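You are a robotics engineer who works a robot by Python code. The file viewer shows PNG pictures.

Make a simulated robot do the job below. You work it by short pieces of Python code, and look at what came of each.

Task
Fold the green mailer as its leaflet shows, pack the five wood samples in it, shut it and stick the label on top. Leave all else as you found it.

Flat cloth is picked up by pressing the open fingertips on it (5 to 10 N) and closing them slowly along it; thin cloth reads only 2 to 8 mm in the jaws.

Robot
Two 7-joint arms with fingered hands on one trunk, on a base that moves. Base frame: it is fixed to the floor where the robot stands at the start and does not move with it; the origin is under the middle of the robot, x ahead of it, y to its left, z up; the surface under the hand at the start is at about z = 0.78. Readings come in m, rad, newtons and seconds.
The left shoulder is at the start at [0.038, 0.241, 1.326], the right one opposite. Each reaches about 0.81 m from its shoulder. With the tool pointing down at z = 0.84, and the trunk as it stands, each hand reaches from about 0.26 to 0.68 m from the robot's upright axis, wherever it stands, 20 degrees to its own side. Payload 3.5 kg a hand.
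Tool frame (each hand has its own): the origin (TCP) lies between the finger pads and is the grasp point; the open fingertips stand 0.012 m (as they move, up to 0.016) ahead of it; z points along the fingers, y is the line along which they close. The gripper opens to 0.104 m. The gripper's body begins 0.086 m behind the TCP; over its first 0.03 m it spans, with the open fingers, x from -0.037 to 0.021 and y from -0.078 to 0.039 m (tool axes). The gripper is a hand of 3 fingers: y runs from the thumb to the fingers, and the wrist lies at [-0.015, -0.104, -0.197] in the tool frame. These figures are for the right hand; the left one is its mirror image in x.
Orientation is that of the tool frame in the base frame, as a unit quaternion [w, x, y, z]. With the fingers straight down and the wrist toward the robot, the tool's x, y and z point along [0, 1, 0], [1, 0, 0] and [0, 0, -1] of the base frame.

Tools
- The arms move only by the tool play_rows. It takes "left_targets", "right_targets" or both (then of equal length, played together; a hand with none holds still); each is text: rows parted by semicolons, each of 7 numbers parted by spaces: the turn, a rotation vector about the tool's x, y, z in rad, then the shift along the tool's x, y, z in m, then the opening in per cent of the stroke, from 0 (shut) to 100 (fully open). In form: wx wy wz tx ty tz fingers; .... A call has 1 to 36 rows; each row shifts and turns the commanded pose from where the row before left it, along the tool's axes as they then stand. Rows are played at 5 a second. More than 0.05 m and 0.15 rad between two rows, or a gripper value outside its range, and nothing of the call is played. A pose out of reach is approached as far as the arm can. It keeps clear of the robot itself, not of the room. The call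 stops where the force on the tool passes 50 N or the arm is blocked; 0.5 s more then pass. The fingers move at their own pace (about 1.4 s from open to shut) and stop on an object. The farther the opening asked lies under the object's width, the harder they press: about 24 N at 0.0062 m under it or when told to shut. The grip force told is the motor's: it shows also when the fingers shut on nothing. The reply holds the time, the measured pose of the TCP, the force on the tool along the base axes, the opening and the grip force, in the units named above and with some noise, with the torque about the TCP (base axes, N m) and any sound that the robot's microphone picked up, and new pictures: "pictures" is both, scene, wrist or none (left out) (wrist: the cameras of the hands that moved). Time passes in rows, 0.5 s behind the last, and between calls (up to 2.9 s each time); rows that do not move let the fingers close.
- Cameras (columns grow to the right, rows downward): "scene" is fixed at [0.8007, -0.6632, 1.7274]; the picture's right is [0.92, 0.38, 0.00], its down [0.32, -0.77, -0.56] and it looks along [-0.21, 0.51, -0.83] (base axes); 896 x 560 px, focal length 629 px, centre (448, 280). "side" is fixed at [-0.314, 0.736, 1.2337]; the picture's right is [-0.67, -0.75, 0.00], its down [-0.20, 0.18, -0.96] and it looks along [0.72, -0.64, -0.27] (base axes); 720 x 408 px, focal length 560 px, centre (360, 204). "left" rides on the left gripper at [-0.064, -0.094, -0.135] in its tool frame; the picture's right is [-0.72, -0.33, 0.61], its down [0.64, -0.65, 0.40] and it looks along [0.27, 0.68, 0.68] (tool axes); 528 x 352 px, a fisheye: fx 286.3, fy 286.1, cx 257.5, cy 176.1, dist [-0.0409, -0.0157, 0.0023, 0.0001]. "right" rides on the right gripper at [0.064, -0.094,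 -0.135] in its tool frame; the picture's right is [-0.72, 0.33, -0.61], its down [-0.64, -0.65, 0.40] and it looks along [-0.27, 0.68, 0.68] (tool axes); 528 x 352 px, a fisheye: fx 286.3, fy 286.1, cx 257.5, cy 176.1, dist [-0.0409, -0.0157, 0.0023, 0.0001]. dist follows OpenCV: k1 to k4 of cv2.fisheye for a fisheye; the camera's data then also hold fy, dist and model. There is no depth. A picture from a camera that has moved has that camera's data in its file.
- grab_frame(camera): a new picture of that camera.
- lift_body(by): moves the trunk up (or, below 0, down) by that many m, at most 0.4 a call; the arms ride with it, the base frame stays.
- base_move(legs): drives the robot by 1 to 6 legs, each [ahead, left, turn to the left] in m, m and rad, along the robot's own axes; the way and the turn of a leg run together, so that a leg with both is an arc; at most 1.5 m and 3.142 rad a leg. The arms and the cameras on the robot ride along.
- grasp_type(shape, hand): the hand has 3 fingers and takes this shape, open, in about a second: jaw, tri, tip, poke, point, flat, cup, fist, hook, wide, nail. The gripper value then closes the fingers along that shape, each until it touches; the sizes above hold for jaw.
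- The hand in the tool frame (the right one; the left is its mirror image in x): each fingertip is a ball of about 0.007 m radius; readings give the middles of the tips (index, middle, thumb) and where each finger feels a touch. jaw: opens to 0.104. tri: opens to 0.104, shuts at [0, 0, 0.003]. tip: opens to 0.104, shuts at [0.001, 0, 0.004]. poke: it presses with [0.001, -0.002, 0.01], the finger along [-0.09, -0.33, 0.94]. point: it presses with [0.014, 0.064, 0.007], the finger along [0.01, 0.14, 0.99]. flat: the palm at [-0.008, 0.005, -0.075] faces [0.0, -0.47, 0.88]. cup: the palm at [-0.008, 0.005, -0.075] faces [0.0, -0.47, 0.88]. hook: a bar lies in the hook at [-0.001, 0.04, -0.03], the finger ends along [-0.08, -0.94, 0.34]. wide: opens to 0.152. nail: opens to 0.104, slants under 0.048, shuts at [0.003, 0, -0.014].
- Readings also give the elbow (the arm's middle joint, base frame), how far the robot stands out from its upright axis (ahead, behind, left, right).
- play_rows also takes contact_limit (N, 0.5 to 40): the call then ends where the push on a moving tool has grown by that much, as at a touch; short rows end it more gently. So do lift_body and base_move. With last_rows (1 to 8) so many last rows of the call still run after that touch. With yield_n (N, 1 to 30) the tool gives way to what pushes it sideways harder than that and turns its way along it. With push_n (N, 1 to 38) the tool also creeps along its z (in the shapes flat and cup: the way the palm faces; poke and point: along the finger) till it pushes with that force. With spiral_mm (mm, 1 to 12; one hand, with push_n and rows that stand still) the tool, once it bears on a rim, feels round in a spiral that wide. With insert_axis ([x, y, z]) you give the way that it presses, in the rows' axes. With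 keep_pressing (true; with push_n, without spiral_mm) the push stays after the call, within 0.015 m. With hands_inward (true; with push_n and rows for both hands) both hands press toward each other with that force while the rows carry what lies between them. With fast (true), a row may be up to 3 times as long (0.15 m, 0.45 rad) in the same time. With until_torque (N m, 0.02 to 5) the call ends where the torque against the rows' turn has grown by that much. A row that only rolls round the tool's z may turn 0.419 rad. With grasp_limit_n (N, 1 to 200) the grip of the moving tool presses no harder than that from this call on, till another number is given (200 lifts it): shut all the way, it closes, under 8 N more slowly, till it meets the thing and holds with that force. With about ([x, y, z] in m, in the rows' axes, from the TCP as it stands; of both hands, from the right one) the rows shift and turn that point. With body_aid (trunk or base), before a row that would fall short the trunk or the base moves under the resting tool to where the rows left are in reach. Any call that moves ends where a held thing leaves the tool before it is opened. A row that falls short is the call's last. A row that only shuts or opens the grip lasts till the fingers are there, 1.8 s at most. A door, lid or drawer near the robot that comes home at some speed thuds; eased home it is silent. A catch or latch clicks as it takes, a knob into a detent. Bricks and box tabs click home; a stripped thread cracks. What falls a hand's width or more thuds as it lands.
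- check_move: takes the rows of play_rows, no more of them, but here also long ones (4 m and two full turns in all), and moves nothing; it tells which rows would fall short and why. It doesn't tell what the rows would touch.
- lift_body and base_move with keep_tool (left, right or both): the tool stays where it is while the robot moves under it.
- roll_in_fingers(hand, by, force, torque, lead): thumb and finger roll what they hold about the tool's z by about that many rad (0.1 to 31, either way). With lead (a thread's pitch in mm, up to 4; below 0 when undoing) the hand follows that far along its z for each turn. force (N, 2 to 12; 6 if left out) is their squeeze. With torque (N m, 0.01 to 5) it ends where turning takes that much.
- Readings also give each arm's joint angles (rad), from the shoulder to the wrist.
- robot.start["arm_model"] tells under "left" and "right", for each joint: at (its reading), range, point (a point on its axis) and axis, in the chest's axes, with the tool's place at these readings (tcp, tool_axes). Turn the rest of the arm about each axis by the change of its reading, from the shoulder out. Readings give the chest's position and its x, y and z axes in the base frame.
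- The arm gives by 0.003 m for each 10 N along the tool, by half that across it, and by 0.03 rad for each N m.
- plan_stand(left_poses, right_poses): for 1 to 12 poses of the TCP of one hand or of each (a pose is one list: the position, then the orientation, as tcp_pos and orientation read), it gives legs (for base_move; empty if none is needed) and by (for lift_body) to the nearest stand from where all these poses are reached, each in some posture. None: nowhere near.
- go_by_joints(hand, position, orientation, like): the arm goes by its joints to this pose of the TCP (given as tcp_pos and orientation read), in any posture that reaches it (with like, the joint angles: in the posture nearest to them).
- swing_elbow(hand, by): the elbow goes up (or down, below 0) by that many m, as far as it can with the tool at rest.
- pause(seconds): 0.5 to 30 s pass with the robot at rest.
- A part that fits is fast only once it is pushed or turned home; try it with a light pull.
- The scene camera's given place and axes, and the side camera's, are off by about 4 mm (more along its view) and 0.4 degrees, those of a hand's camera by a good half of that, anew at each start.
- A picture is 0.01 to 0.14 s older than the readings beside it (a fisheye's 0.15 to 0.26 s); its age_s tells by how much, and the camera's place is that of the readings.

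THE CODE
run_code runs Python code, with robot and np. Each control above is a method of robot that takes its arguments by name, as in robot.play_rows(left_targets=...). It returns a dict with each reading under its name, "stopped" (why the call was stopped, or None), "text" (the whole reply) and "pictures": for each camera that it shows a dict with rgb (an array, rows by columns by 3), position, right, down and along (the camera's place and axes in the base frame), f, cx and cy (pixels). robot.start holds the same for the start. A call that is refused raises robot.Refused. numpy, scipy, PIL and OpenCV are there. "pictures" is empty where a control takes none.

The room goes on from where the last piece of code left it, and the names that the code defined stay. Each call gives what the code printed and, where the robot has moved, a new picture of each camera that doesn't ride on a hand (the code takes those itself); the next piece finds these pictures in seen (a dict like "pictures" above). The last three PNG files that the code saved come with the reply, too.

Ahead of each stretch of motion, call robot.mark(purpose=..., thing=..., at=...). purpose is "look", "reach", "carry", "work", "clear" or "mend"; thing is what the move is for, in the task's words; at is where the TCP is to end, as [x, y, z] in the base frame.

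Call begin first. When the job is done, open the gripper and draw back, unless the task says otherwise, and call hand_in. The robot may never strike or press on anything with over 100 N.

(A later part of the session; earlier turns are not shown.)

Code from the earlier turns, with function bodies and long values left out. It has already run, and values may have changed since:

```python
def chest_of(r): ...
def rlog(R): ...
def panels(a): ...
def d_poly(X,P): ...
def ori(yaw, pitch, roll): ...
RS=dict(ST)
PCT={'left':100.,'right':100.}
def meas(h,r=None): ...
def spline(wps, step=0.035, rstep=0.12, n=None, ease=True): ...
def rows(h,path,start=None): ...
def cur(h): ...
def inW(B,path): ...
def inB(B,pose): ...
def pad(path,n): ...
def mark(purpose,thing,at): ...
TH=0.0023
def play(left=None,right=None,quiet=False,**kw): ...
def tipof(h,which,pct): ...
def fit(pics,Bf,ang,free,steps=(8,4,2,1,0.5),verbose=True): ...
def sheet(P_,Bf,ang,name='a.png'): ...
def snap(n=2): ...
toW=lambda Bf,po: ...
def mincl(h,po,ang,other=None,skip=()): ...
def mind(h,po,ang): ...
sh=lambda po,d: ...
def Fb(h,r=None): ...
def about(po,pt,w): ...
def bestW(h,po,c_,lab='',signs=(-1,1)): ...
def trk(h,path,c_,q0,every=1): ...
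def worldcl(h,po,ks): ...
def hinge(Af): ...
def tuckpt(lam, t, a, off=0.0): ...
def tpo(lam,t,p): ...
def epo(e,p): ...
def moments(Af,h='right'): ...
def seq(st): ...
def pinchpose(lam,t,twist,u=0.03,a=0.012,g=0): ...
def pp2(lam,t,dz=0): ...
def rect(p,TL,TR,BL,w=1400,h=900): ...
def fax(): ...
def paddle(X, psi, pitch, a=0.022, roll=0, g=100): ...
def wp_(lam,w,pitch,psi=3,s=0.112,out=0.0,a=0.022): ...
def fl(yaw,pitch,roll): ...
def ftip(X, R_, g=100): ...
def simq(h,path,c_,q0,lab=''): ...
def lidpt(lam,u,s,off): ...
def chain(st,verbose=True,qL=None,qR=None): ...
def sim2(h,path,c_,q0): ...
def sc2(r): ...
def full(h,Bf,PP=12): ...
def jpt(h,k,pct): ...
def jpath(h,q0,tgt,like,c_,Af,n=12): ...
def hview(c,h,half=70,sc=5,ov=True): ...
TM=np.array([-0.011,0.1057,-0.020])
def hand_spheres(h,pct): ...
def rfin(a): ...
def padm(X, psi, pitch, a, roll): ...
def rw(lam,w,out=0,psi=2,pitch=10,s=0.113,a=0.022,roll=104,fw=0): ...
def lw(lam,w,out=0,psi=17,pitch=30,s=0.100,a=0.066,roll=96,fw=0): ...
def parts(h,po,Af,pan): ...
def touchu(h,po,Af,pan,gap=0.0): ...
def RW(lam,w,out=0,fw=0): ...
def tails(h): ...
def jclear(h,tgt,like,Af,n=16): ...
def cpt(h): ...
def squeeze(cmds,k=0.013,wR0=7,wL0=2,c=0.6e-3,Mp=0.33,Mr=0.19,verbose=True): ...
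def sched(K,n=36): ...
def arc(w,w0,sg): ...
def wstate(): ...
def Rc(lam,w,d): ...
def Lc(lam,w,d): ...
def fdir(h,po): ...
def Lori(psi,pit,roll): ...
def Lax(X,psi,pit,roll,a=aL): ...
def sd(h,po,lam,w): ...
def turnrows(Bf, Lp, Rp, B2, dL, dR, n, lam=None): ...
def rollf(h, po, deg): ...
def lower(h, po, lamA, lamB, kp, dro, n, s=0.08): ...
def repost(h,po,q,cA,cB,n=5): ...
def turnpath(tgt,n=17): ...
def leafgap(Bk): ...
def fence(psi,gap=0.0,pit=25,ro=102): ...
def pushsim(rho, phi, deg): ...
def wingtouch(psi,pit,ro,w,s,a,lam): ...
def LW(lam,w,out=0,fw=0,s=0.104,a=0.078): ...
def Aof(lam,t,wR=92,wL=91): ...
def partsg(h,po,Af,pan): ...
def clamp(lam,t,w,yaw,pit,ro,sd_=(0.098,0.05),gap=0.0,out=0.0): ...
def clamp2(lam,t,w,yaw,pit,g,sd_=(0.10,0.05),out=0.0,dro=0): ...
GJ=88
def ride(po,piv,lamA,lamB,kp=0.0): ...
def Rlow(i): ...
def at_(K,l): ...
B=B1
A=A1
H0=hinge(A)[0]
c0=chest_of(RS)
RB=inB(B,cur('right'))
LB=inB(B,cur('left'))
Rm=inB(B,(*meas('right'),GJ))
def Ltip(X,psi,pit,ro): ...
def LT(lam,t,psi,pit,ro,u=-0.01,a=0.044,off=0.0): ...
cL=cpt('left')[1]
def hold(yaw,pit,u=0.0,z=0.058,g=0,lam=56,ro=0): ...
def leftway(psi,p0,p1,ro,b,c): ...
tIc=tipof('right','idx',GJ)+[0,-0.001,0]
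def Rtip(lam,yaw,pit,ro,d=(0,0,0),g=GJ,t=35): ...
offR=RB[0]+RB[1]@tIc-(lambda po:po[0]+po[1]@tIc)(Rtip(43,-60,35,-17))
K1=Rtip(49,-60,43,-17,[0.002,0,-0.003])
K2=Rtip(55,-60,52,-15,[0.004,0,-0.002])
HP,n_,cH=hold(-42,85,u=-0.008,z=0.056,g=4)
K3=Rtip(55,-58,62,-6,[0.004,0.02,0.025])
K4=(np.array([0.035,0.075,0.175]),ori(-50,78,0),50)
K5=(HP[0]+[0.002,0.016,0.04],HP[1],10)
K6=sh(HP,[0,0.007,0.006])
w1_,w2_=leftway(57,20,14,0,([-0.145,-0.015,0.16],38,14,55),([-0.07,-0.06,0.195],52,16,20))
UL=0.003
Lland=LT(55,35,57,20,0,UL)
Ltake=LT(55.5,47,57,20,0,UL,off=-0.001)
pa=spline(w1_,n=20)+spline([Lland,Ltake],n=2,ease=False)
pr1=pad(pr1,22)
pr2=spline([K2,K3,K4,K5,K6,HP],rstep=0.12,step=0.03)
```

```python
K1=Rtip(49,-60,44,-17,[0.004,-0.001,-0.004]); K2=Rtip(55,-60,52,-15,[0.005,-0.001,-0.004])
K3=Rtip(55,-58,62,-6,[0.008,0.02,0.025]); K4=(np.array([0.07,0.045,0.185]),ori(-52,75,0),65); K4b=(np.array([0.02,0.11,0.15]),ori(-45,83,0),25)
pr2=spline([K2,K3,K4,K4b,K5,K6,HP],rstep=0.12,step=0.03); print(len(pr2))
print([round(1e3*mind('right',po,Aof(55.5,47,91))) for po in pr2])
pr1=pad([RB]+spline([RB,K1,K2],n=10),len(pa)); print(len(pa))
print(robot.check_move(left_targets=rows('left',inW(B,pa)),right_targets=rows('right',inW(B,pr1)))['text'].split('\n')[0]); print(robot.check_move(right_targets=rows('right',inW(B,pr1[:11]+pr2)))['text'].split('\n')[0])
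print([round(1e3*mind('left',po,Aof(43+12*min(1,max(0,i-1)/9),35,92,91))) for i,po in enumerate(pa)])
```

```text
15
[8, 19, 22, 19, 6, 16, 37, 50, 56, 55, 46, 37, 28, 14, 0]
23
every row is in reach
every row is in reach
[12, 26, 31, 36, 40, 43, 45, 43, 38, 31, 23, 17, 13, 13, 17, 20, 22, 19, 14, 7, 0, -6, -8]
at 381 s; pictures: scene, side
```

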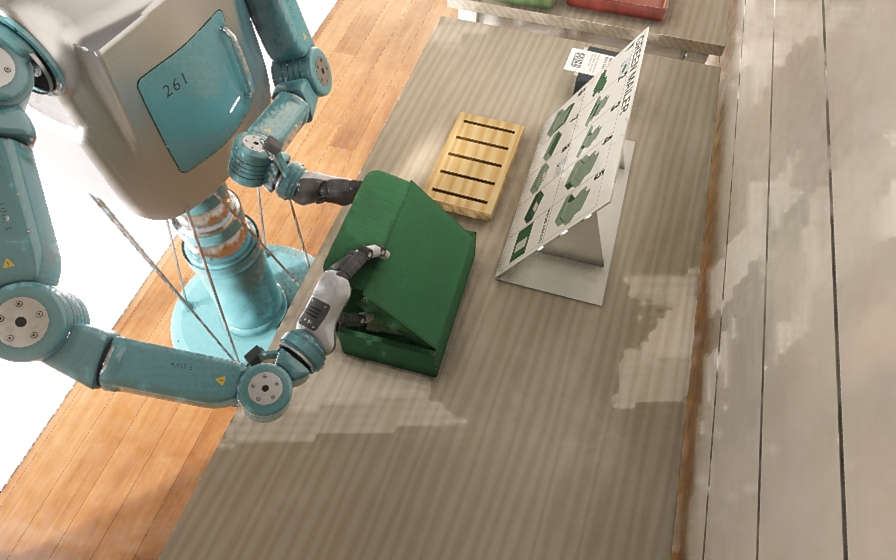

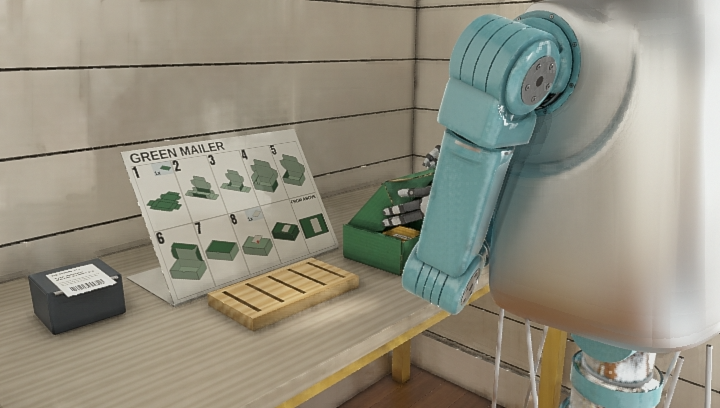

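```python
pr1=pad(spline([RB,K1,K2],n=10),len(pa))
mark('reach','tuck flap of the mailer',B.W(pa[-1][0]))
r=play(inW(B,pad(pa,len(pa)+2)),inW(B,pad(pr1,len(pa)+2)))
P=snap(); B1,A1=fit(list(P.values()),B,dict(A,wL=90,wR=90,lid=55.5,tuck=45),['x','y','yaw','lid','tuck'],(4,2,1,0.5))
B=B1; A=A1; lam0=A['lid']+A['B']-90; print('F box L',Fb('left'),'R',Fb('right'))
def tstate():
    ht=hinge(A)[1]; tt=np.radians(lam0+A['tuck'])
    for h in('left','right'):
        for c in (cpt(h) if h+'_touch' in RS else []): print(h,c,'a %.4f off %.4f'%((c[1:]-ht)@[-np.sin(tt),np.cos(tt)],(c[1:]-ht)@[np.cos(tt),np.sin(tt)]))
tstate(); sheet(P,B1,A1)
```

```text
t 382.9 stopped: stopped in row 10 (right hand): the held thing left the tool; the commanded pose is now the measured one
  left p [ 0.4156 -0.047   0.9222] dcmd mm [-0.5 -0.8 -0.3] drot [ 0.003  0.002 -0.006] F [0.8, -0.7, 0.0] T [0.01, 0.04, -0.02] w 0.0959 0.0
     q [0.386, 0.674, -1.122, 2.21, -0.576, -0.892, 2.503] elbow [0.1517, 0.3492, 0.9717] wall 1.21
  right p [ 0.4808 -0.2464  0.9287] dcmd mm [ 0.3 -1.2  1. ] drot [ 0.003 -0.002 -0.002] F [0.6, 0.1, 0.8] T [0.05, 0.05, -0.04] w 0.0915 0.1
     q [0.997, 0.946, -1.213, 1.442, -0.429, 0.881, 1.222] elbow [0.1825, -0.5327, 1.0937] wall 0.33
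  * right_touch : [[0.0078, 0.05, 0.0077], None, None]
     rel [array([ 2. , -3.6,  3.4]), None, None]
fit [ 0.5232 -0.1533] 7.0 shift mm 0.25 0.0 {'B': 90.0, 'wR': 90, 'F': 85, 'eFR': 92, 'eBR': 91, 'oR': 90, 'iR': 180, 'lid': 51.5, 'tuck': 36.0, 'wL': 90, 'eBL': 90, 'eFL': 90, 'oL': 90, 'iL': 180} cost 3224
F box L [0.8 0.7 0. ] R [-0.   0.6  0.8]
right [ 0.0424 -0.0514  0.1738] a 0.0096 off 0.0005
at 383 s; pictures: scene, side, a.png
```

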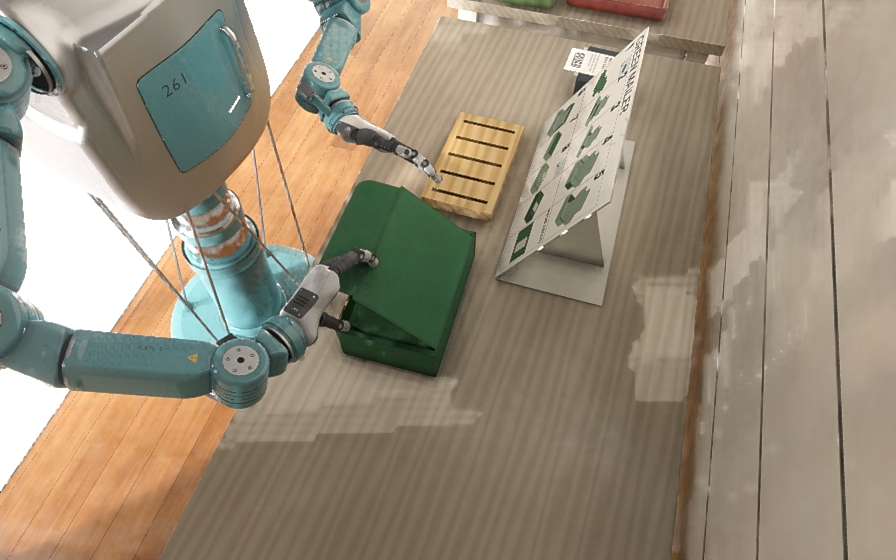

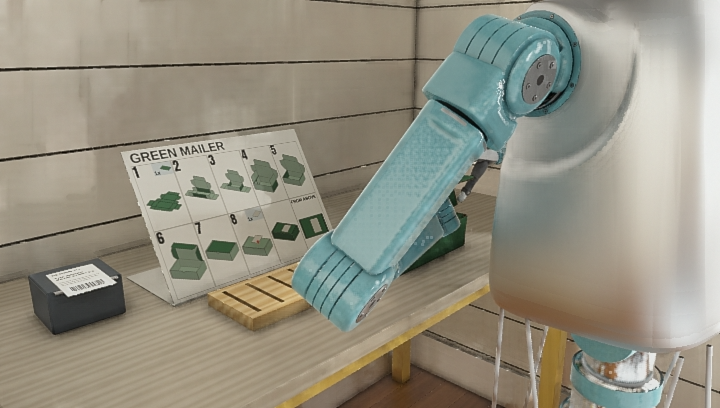

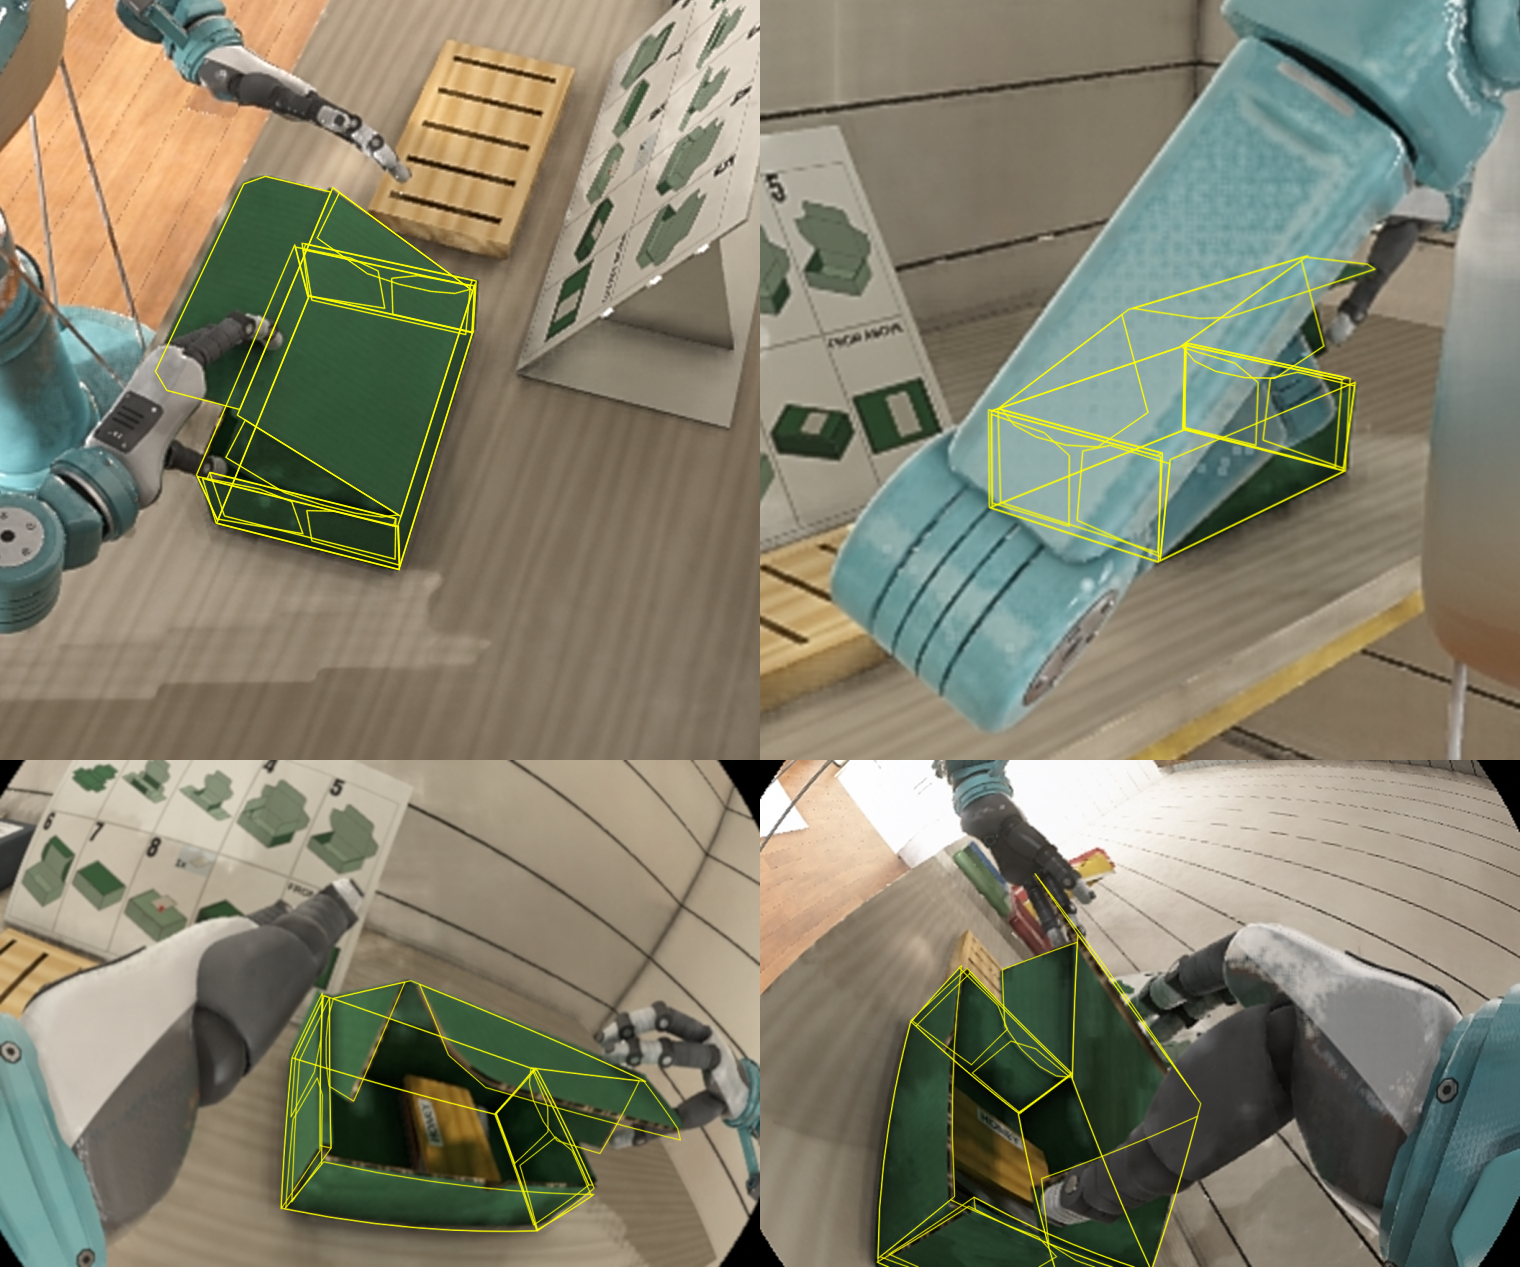

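```python
RB=inB(B,cur('right')); LB=inB(B,cur('left')); PCT['right']=GJ; PCT['left']=100; RB=(RB[0],RB[1],GJ); LB=(LB[0],LB[1],100)
print(fdir('left',LB),LB[0]+LB[1]@(TM*[-1,1,1]))
pa=spline([LB,w1_[2],w1_[3],Lland],n=13)+spline([Lland,Ltake],n=2,ease=False)
pr1=pad(spline([RB,K2],n=4),len(pa))
print([round(1e3*mind('left',po,Aof(55,36,90,90))) for po in pa])
t=robot.check_move(left_targets=rows('left',inW(B,pa)),right_targets=rows('right',inW(B,pr1)))['text'].split('\n')[0]; print(t); assert 'every row' in t
mark('reach','tuck flap of the mailer',B.W(pa[-1][0]))
r=play(inW(B,pad(pa,len(pa)+2)),inW(B,pad(pr1,len(pa)+2)))
P=snap(); B1,A1=fit(list(P.values()),B,dict(A,lid=55.5,tuck=45),['x','y','yaw','lid','tuck'],(4,2,1,0.5))
B=B1; A=A1; lam0=A['lid']+A['B']-90; print('F box L',Fb('left'),'R',Fb('right'))
tstate(); sheet(P,B1,A1)
```

```text
(np.float64(23.9), np.float64(13.6)) [-0.1718  0.0014  0.1417]
[46, 42, 36, 29, 21, 17, 12, 14, 19, 22, 20, 15, 8, 1, -5, -8]
every row is in reach
t 387.9 stopped: None
  left p [ 0.365  -0.1078  0.8825] dcmd mm [-0.5 -1.6  0.8] drot [-0.002 -0.003 -0.004] F [-0.6, -1.3, 1.2] T [-0.06, -0.12, -0.07] w 0.0959 0.1
     q [1.133, 0.567, -1.759, 2.199, -0.086, -0.937, 1.276] elbow [0.2961, 0.3103, 1.0661] wall 1.15
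  right p [ 0.4745 -0.2505  0.9219] dcmd mm [-0.7 -0.1 -0.2] drot [ 0.002 -0.001 -0.002] F [-0.1, 0.3, 0.9] T [-0.02, -0.02, 0.0] w 0.0935 0.1
     q [1.025, 0.963, -1.25, 1.468, -0.475, 0.859, 1.278] elbow [0.184, -0.5324, 1.0995] wall 0.33
  * left_mean force : [-0.02, -0.31, 1.57]
  * left_touch : [None, [0.0106, 0.1034, -0.014], None]
     rel [None, array([-0.5, -1.2,  4.7]), None]
  * right_mean force : [-0.02, -0.18, 0.4]
fit [ 0.5232 -0.1531] 6.6 shift mm -0.25 0.0 {'B': 90.0, 'wR': 90, 'F': 85, 'eFR': 92, 'eBR': 91, 'oR': 90, 'iR': 180, 'lid': 58.0, 'tuck': 36.0, 'wL': 90, 'eBL': 90, 'eFL': 90, 'oL': 90, 'iL': 180} cost 1891
F box L [ 0.3 -0.1  1.6] R [ 0.2 -0.   0.4]
left [ 0.006  -0.0941  0.1564] a 0.0422 off 0.0009
at 388 s; pictures: scene, side, a.png
```

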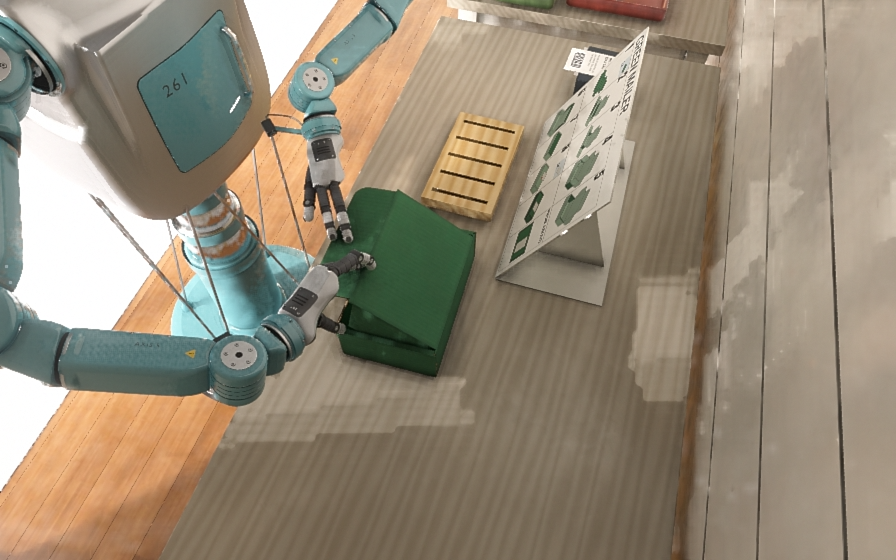

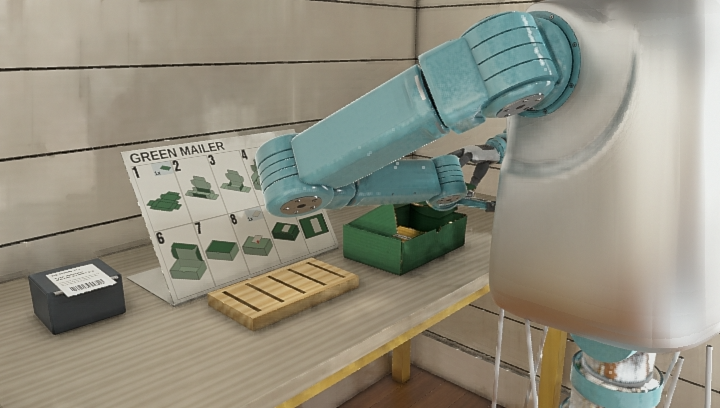

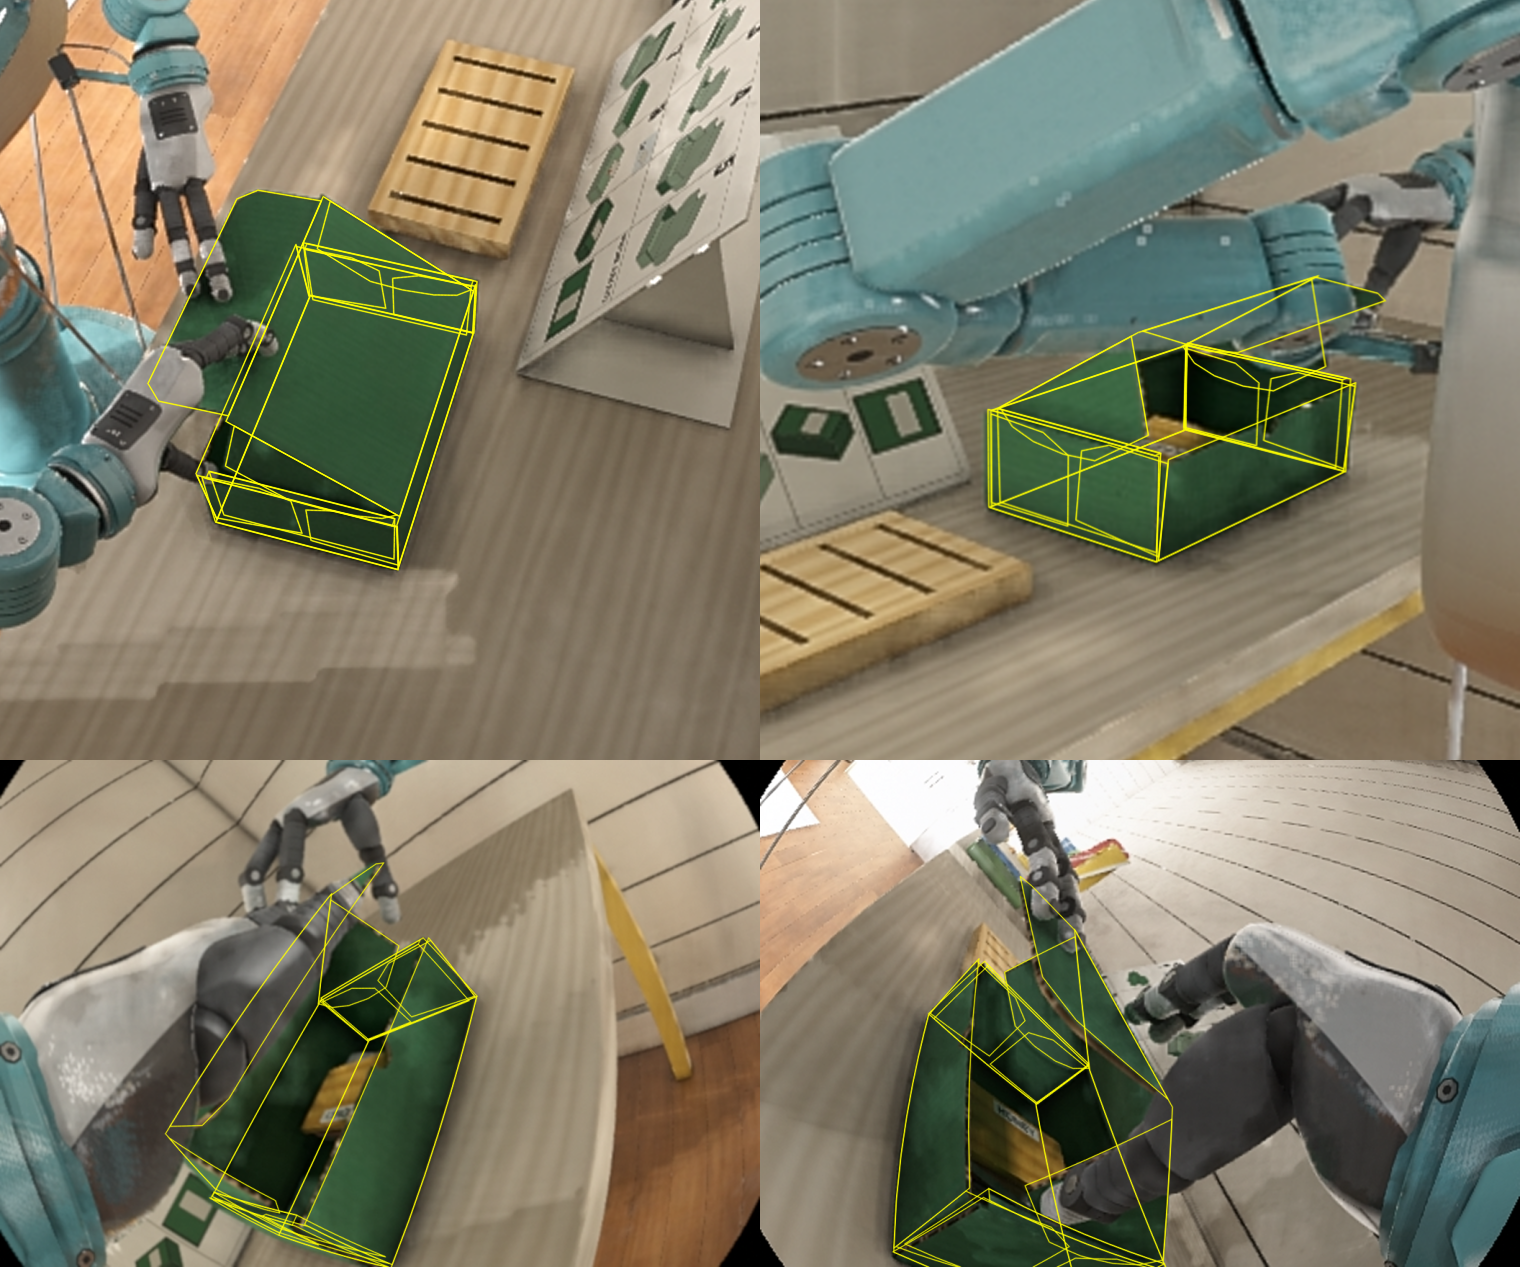

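```python
RB=inB(B,cur('right')); LB=inB(B,cur('left')); c0=chest_of(RS)
HP,n_,cH=hold(-42,85,u=-0.008,z=0.056,g=4,lam=58); K5=(HP[0]+[0.002,0.016,0.04],HP[1],10); K6=sh(HP,[0,0.007,0.006])
pr2=spline([RB,K3,K4,K4b,K5,K6,sh(HP,[0,0.001,0])],rstep=0.12,step=0.03)
pl2=[LB]*(len(pr2)-5)+spline([LB,sh(LB,[0,-0.009,-0.0005])],n=4)
print([round(1e3*mind('right',po,Aof(58,37,90,90))) for po in pr2])
t=robot.check_move(right_targets=rows('right',inW(B,pr2)))['text'].split('\n')[0]; print(t); assert 'every row' in t
mark('reach','back wall of the mailer, to hold it',B.W(HP[0]))
r=play(inW(B,pad(pl2,len(pr2)+2)),inW(B,pad(pr2,len(pr2)+2)))
P=snap(); B1,A1=fit(list(P.values()),B,A,['x','y','yaw','lid','tuck'],(2,1,0.5))
B=B1; A=A1; lam0=A['lid']+A['B']-90; print('F box L',Fb('left'),'R',Fb('right'))
tstate(); sheet(P,B1,A1); print(partsg('right',inB(B,(*meas('right'),4)),A,'B'))
```

```text
[14, 21, 21, 17, 8, 20, 40, 53, 58, 56, 46, 38, 28, 14, 1]
every row is in reach
t 391.8 stopped: None
  left p [ 0.3558 -0.1065  0.8805] dcmd mm [-0.8  0.7 -0.7] drot [ 0.001  0.001 -0.   ] F [0.0, 0.0, 0.7] T [-0.04, -0.04, 0.04] w 0.0959 0.1
     q [1.114, 0.562, -1.761, 2.218, -0.101, -0.967, 1.276] elbow [0.2943, 0.3112, 1.0611] wall 1.16
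  right p [ 0.6344 -0.1316  0.836 ] dcmd mm [-1.2  0.4  0.3] drot [-0.003 -0.002  0.   ] F [0.0, -0.7, 1.0] T [0.01, 0.02, 0.0] w 0.0036 0.1
     q [1.428, 0.164, -1.829, 0.702, -1.049, 0.522, 2.471] elbow [0.3301, -0.3344, 1.126] wall 0.51
  * left_mean force : [0.37, 0.25, 0.72]
  * left_touch : [None, [0.0108, 0.1033, -0.0129], None]
     rel [None, array([ 0. , -1.5,  6.4]), None]
  * right_mean force : [0.08, 0.04, 0.04]
fit [ 0.5237 -0.153 ] 6.8 shift mm 0.0 0.5 {'B': 90.0, 'wR': 90, 'F': 85, 'eFR': 92, 'eBR': 91, 'oR': 90, 'iR': 180, 'lid': 58.5, 'tuck': 36.5, 'wL': 90, 'eBL': 90, 'eFL': 90, 'oL': 90, 'iL': 180} cost 1479
F box L [-0.2  0.4  0.7] R [-0.   0.1  0. ]
left [ 0.0034 -0.1029  0.153 ] a 0.0503 off -0.0000
mid1 60 mid2 49 mid3 40 idx1 38 idx2 33 idx3 28 th2 -0 th3 1 palm 62
at 392 s; pictures: scene, side, a.png
```

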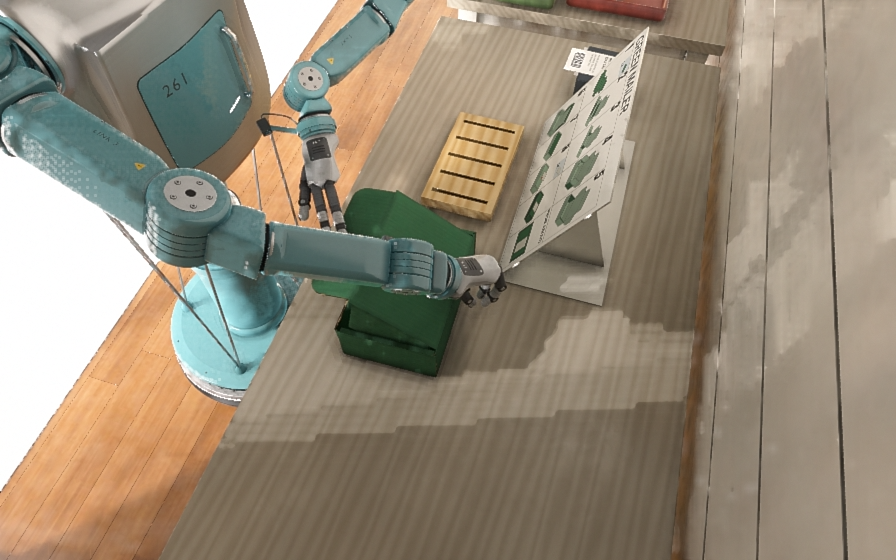

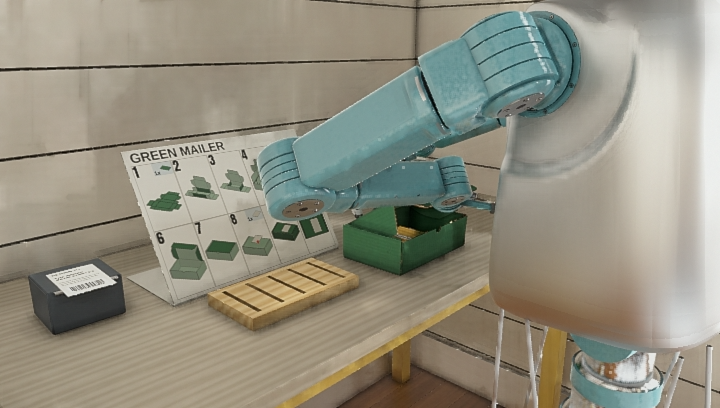

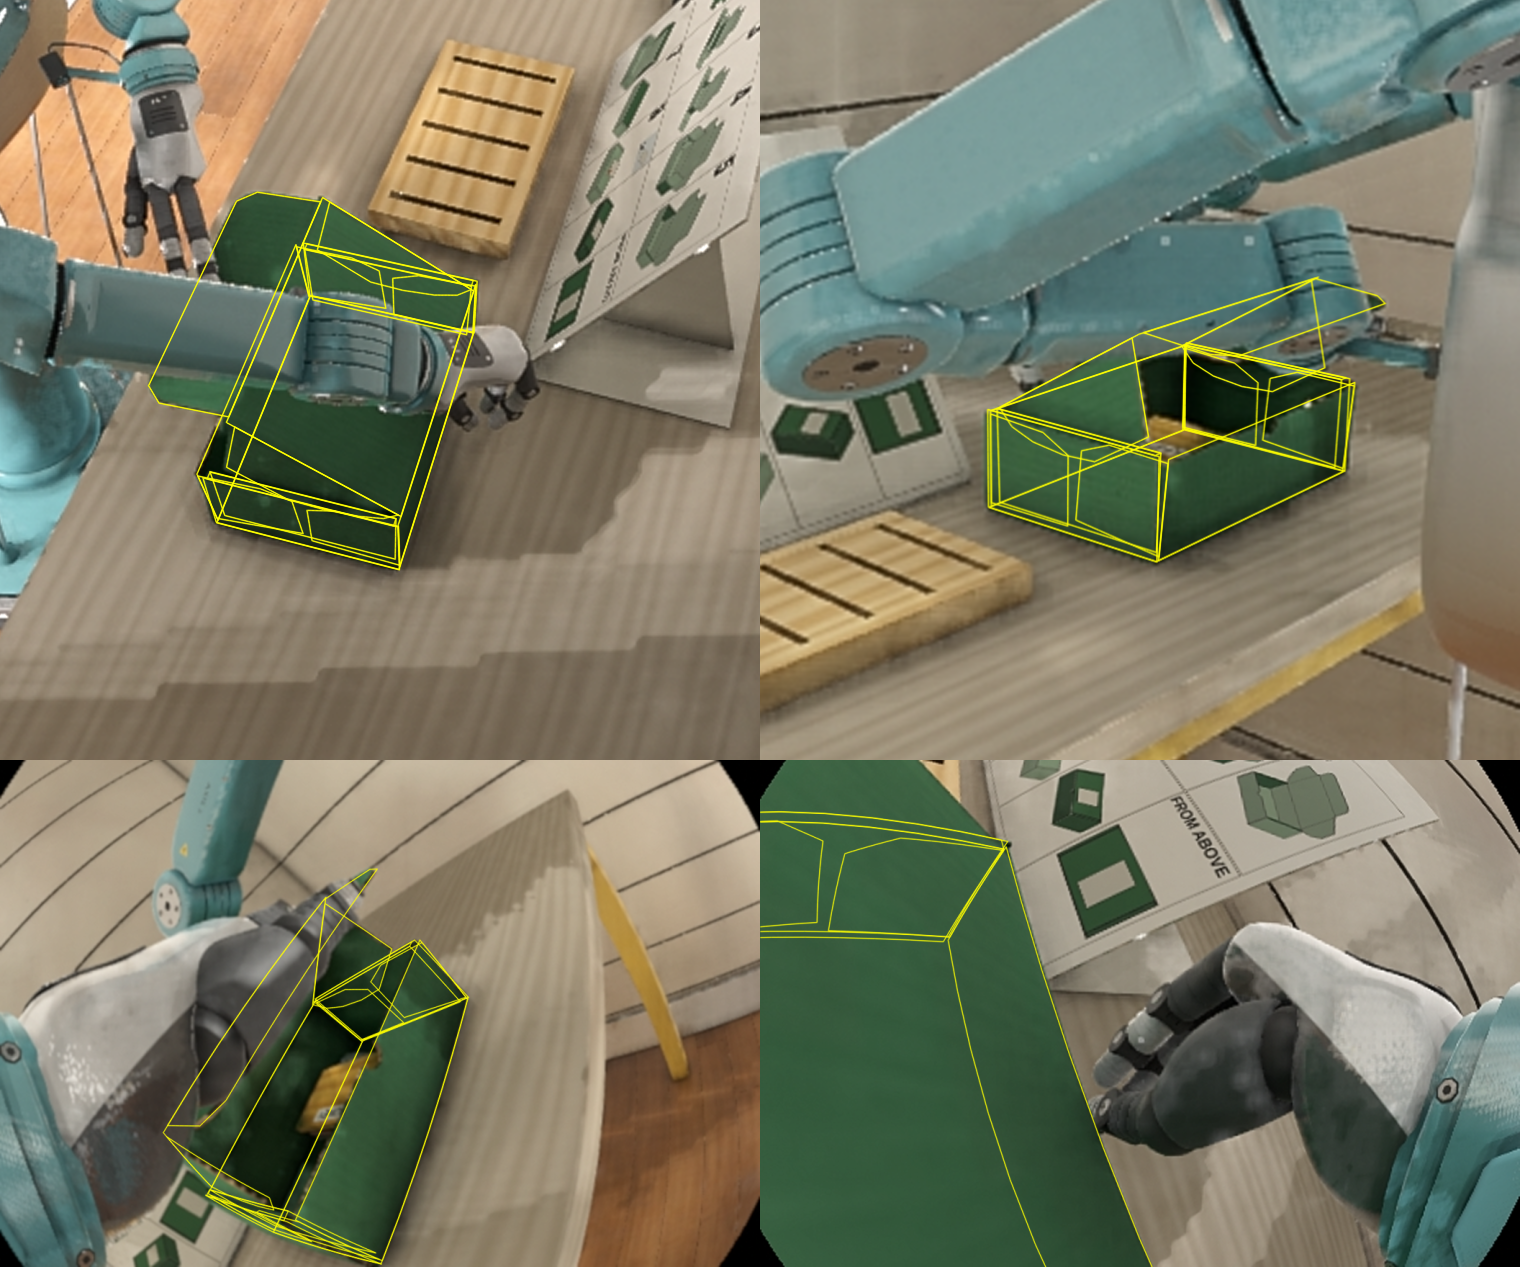

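```python
H0=hinge(A)[0]; LB=inB(B,cur('left')); RB=inB(B,cur('right')); tipL=LB[0]+LB[1]@(TM*[-1,1,1]); t0_=A['tuck']; l0_=lam0
def Ltk(lam,t,pit,dv):
    a=0.0503-0.007*np.radians((lam+t)-(l0_+t0_)-0.5*(20-pit)); Nn=min(0.29,0.0074*(t-33))/a
    return sh(LT(lam,t,57,pit,0,tipL[0],a,-0.0005*Nn),[0,dv,0])
off=LB[0]-Ltk(l0_,t0_,20,0)[0]; print('off',off)
ts=[41,50,61,72,82,91,98,103]
pl=[sh(Ltk(np.interp(t,[t0_,103],[l0_,l0_+1]),t,np.interp(t,[t0_,103],[20,14]),np.interp(t,[50,75],[0,0.003])),off) for t in ts]
for t,po in zip(ts,pl): Af=Aof(np.interp(t,[t0_,103],[l0_,l0_+1]),t,90,90); print(t,parts('left',po,Af,'tuck'),'|',mincl('left',po,Af,RB,skip=('tuck',)),panels(Af)['tuck'][3][1:])
t=robot.check_move(left_targets=rows('left',inW(B,pl)))['text'].split('\n')[0]; print(t); assert 'every row' in t
mark('work','tuck flap of the mailer',B.W(pl[-1][0]))
r=play(inW(B,pad(pl,10)))
P=snap(); B1,A1=fit(list(P.values()),B,dict(A,lid=60,tuck=100),['x','y','yaw','lid','tuck','F'],(8,4,2,1,0.5))
B=B1; A=A1; lam0=A['lid']+A['B']-90; print('F box L',Fb('left'),'R',Fb('right'),RS['left_fingertips'])
tstate(); sheet(P,B1,A1); print('tuck tip',panels(A)['tuck'][3],'front wall top',panels(A)['F'][1])
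```

```text
off [0.0002 0.001  0.0003]
41 mid1 17 mid2 8 mid3 -0 idx 5 th 48 palm 39 | mid3-lid 41 other 67 mid3-F 73 [-0.1219  0.1456]
50 mid1 19 mid2 8 mid3 -1 idx 7 th 50 palm 40 | mid3-lid 40 mid3-F 65 other 68 [-0.1193  0.1345]
61 mid1 20 mid2 7 mid3 -3 idx 9 th 50 palm 42 | mid3-lid 37 mid3-F 54 other 69 [-0.114   0.1217]
72 mid1 19 mid2 6 mid3 -5 idx 11 th 52 palm 43 | mid3-lid 35 mid3-F 45 other 68 [-0.1063  0.1102]
82 mid1 19 mid2 6 mid3 -6 idx 13 th 55 palm 44 | mid3-lid 34 mid3-F 39 other 67 [-0.0976  0.1013]
91 mid1 19 mid2 5 mid3 -7 idx 15 th 58 palm 44 | mid3-lid 34 mid3-F 36 palm-wL 65 [-0.0885  0.0947]
98 mid1 19 mid2 5 mid3 -7 idx 16 th 61 palm 43 | mid3-lid 33 idx3-F 34 palm-wL 60 [-0.0809  0.0906]
103 mid1 18 mid2 4 mid3 -7 idx 16 th 63 palm 42 | idx3-F 31 mid3-lid 32 palm-wL 56 [-0.0752  0.0883]
every row is in reach
t 393.8 stopped: None
  left p [ 0.3942 -0.1082  0.8285] dcmd mm [-1.5  0.   1.2] drot [-0.001 -0.01  -0.016] F [-2.6, -0.9, 2.0] T [-0.06, -0.41, -0.26] w 0.0959 0.0
     q [0.963, 0.571, -1.721, 1.95, -0.414, -0.675, 1.414] elbow [0.2702, 0.3132, 1.033] wall 1.16
  right p [ 0.6357 -0.1322  0.8371] dcmd mm [ 0.1 -0.2  1.4] drot [-0.004  0.     0.002] F [1.7, 0.3, 1.6] T [-0.03, 0.04, 0.07] w 0.0024 0.1
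     q [1.428, 0.161, -1.827, 0.696, -1.047, 0.529, 2.468] elbow [0.3256, -0.335, 1.13] wall 0.51
  * left_mean force : [-3.26, -1.05, 2.55]
  * left_touch : [None, [0.013, 0.1051, -0.0152], None]
     rel [None, array([ 1.4, -1.1,  4.3]), None]
  * right_mean force : [1.73, -0.46, 1.57]
  * right_touch : [None, None, [0.0055, -0.0277, -0.022]]
     rel [None, None, array([  6.7, -17.3, -25.6])]
fit [ 0.5306 -0.1517] 6.8 shift mm -0.5 7.0 {'B': 90.0, 'wR': 90, 'F': 88.5, 'eFR': 92, 'eBR': 91, 'oR': 90, 'iR': 180, 'lid': 77, 'tuck': 32.5, 'wL': 90, 'eBL': 90, 'eFL': 90, 'oL': 90, 'iL': 180} cost 1475
F box L [ 0.7 -3.4  2.6] R [0.7 1.7 1.6] [[-0.0126, 0.0957, -0.0248], [0.0116, 0.1062, -0.0195], [-0.0396, 0.0571, -0.047]]
left [ 0.0052 -0.075   0.1137] a 0.0025 off 0.0034
right [0.0086 0.0811 0.077 ] a -0.1324 off -0.0834
tuck tip [ 0.095  -0.1375  0.088 ] front wall top [-0.1205 -0.081   0.0771]
at 394 s; pictures: scene, side, a.png
```

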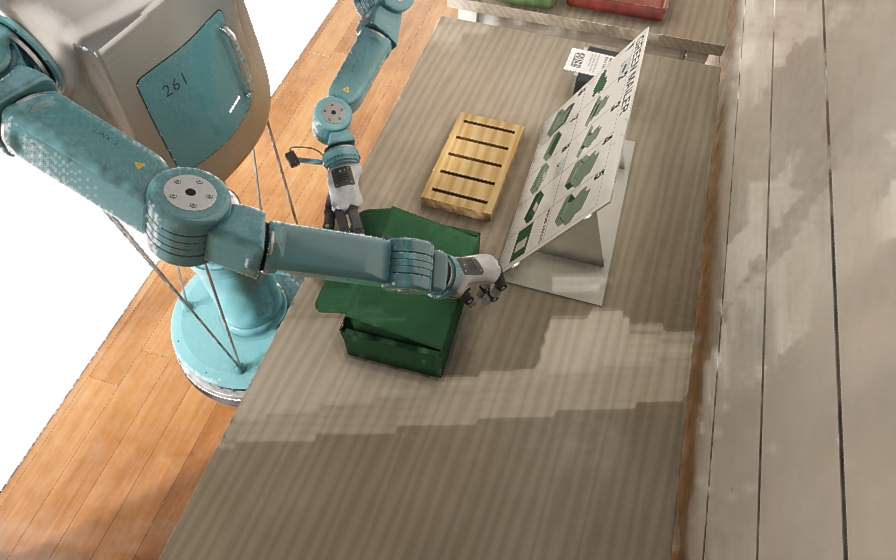

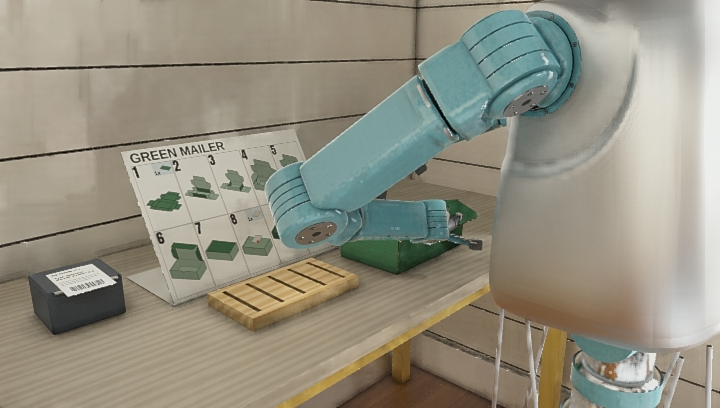

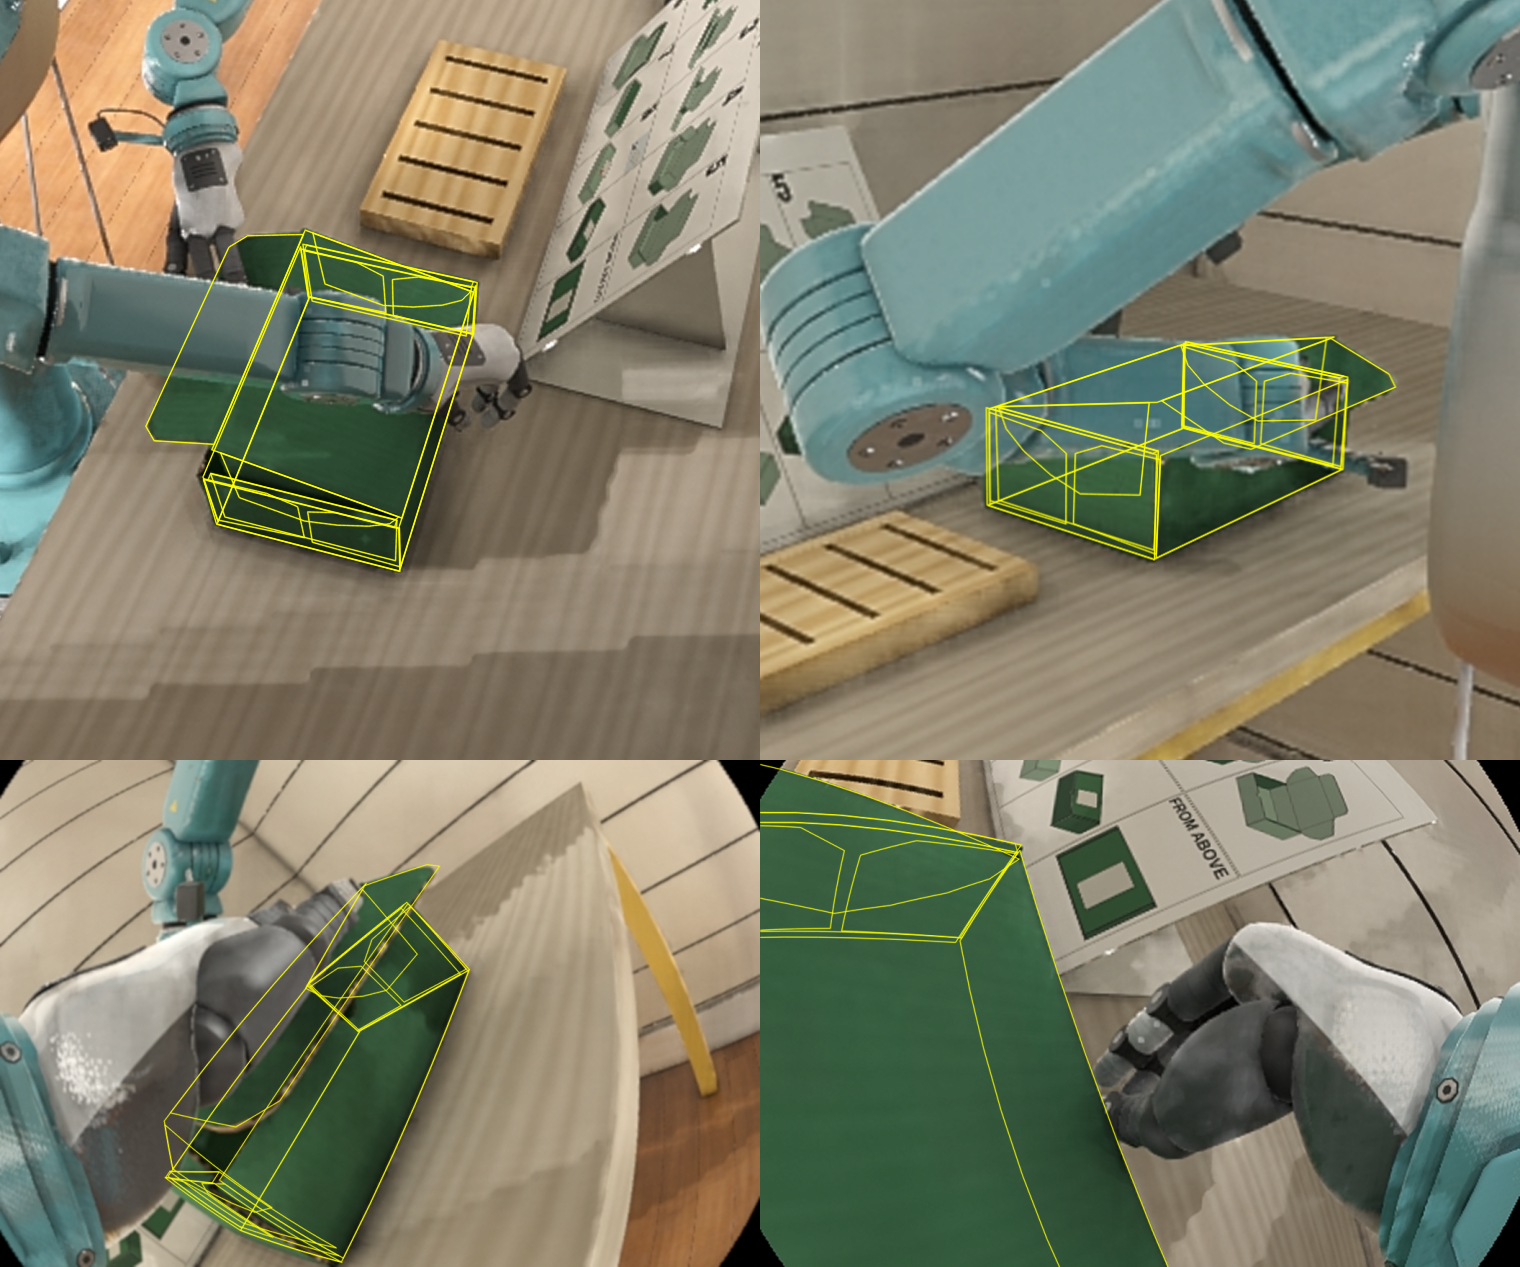

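```python
A['F']=86; H0=hinge(A)[0]; LB=inB(B,cur('left')); RB=inB(B,cur('right')); c0=chest_of(RS)
TMl=np.array(RS['left_fingertips'][1]); TIl=np.array(RS['left_fingertips'][0]); print(TMl,TIl)
TMl=np.array([0.011,0.106,-0.0197]); TIl=np.array([-0.012,0.096,-0.0248])
def seat(lam,t,psi,pit,ang=25.,aU=None,off=0.0,u=0.005):
    tt=np.radians(lam+t); ea=np.array([0,-np.sin(tt),np.cos(tt)]); en=np.array([0,np.cos(tt),np.sin(tt)]); best=None
    for ro in np.arange(30,-130,-0.5):
        D=Lori(psi,pit,ro)@(TIl-TMl); an=np.degrees(np.arctan2(-D@en,D@ea))
        if best is None or abs(an-ang)<best[0]: best=(abs(an-ang),ro,D)
    _,ro,D=best; R_=Lori(psi,pit,ro); nD=0.00815+D@en; aD=0.069+np.sqrt(max(0,0.007**2-max(0,abs(nD)-0.001)**2)); a=aD-D@ea if aU is None else aU
    return (np.r_[u,tuckpt(lam,t,a,0.00815+off)]-R_@TMl,R_,100),ro,a
for lam,t in[(68,34),(65,50),(61,70),(57,90)]:
    for psi,pit in[(55,15),(62,15)]:
        po,ro,a=seat(lam,t,psi,pit); Af=Aof(lam,t,90,90); print(lam,t,psi,'roll',ro,'aU %.4f'%a,parts('left',po,Af,'tuck'),'|',mincl('left',po,Af,RB,skip=('tuck',)))
```

```text
[ 0.0116  0.1062 -0.0195] [-0.0126  0.0957 -0.0248]
68 34 55 roll -45.5 aU 0.0530 mid1 17 mid2 7 mid3 0 idx -3 th 40 palm 41 | mid3-lid 46 mid3-F 56 other 85
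68 34 62 roll -44.5 aU 0.0535 mid1 15 mid2 7 mid3 0 idx -3 th 34 palm 33 | mid3-lid 46 mid3-F 56 other 86
65 50 55 roll -63.5 aU 0.0542 mid1 21 mid2 10 mid3 0 idx -3 th 34 palm 45 | idx3-F 47 mid3-lid 47 th3-table 82
65 50 62 roll -60.5 aU 0.0546 mid1 19 mid2 9 mid3 0 idx -3 th 29 palm 36 | idx3-F 47 mid3-lid 47 th1-eFL 79
61 70 55 roll -84.5 aU 0.0566 mid1 25 mid2 12 mid3 0 idx -3 th 25 palm 46 | idx3-F 30 mid3-lid 49 th2-eFL 67
61 70 62 roll -79.5 aU 0.0566 mid1 22 mid2 10 mid3 0 idx -3 th 21 palm 37 | idx3-F 30 mid3-lid 49 th1-eFL 59
57 90 55 roll -103.0 aU 0.0594 mid1 28 mid2 13 mid3 0 idx -3 th 16 palm 47 | th3-F 15 th2-eFL 44 th2-iL 45
57 90 62 roll -96.5 aU 0.0587 mid1 24 mid2 11 mid3 0 idx -3 th 12 palm 37 | th3-F 11 th2-eFL 38 th2-bL 39
at 394 s; pictures: none, as the robot has not moved
```

```python
import inspect
P=snap()
sheet(P,B,A)
print(A, TM, TMl)
```

```text
{'B': 90.0, 'wR': 90, 'F': 86, 'eFR': 92, 'eBR': 91, 'oR': 90, 'iR': 180, 'lid': 77, 'tuck': 32.5, 'wL': 90, 'eBL': 90, 'eFL': 90, 'oL': 90, 'iL': 180} [-0.011   0.1057 -0.02  ] [ 0.011   0.106  -0.0197]
at 394 s; pictures: a.png
```

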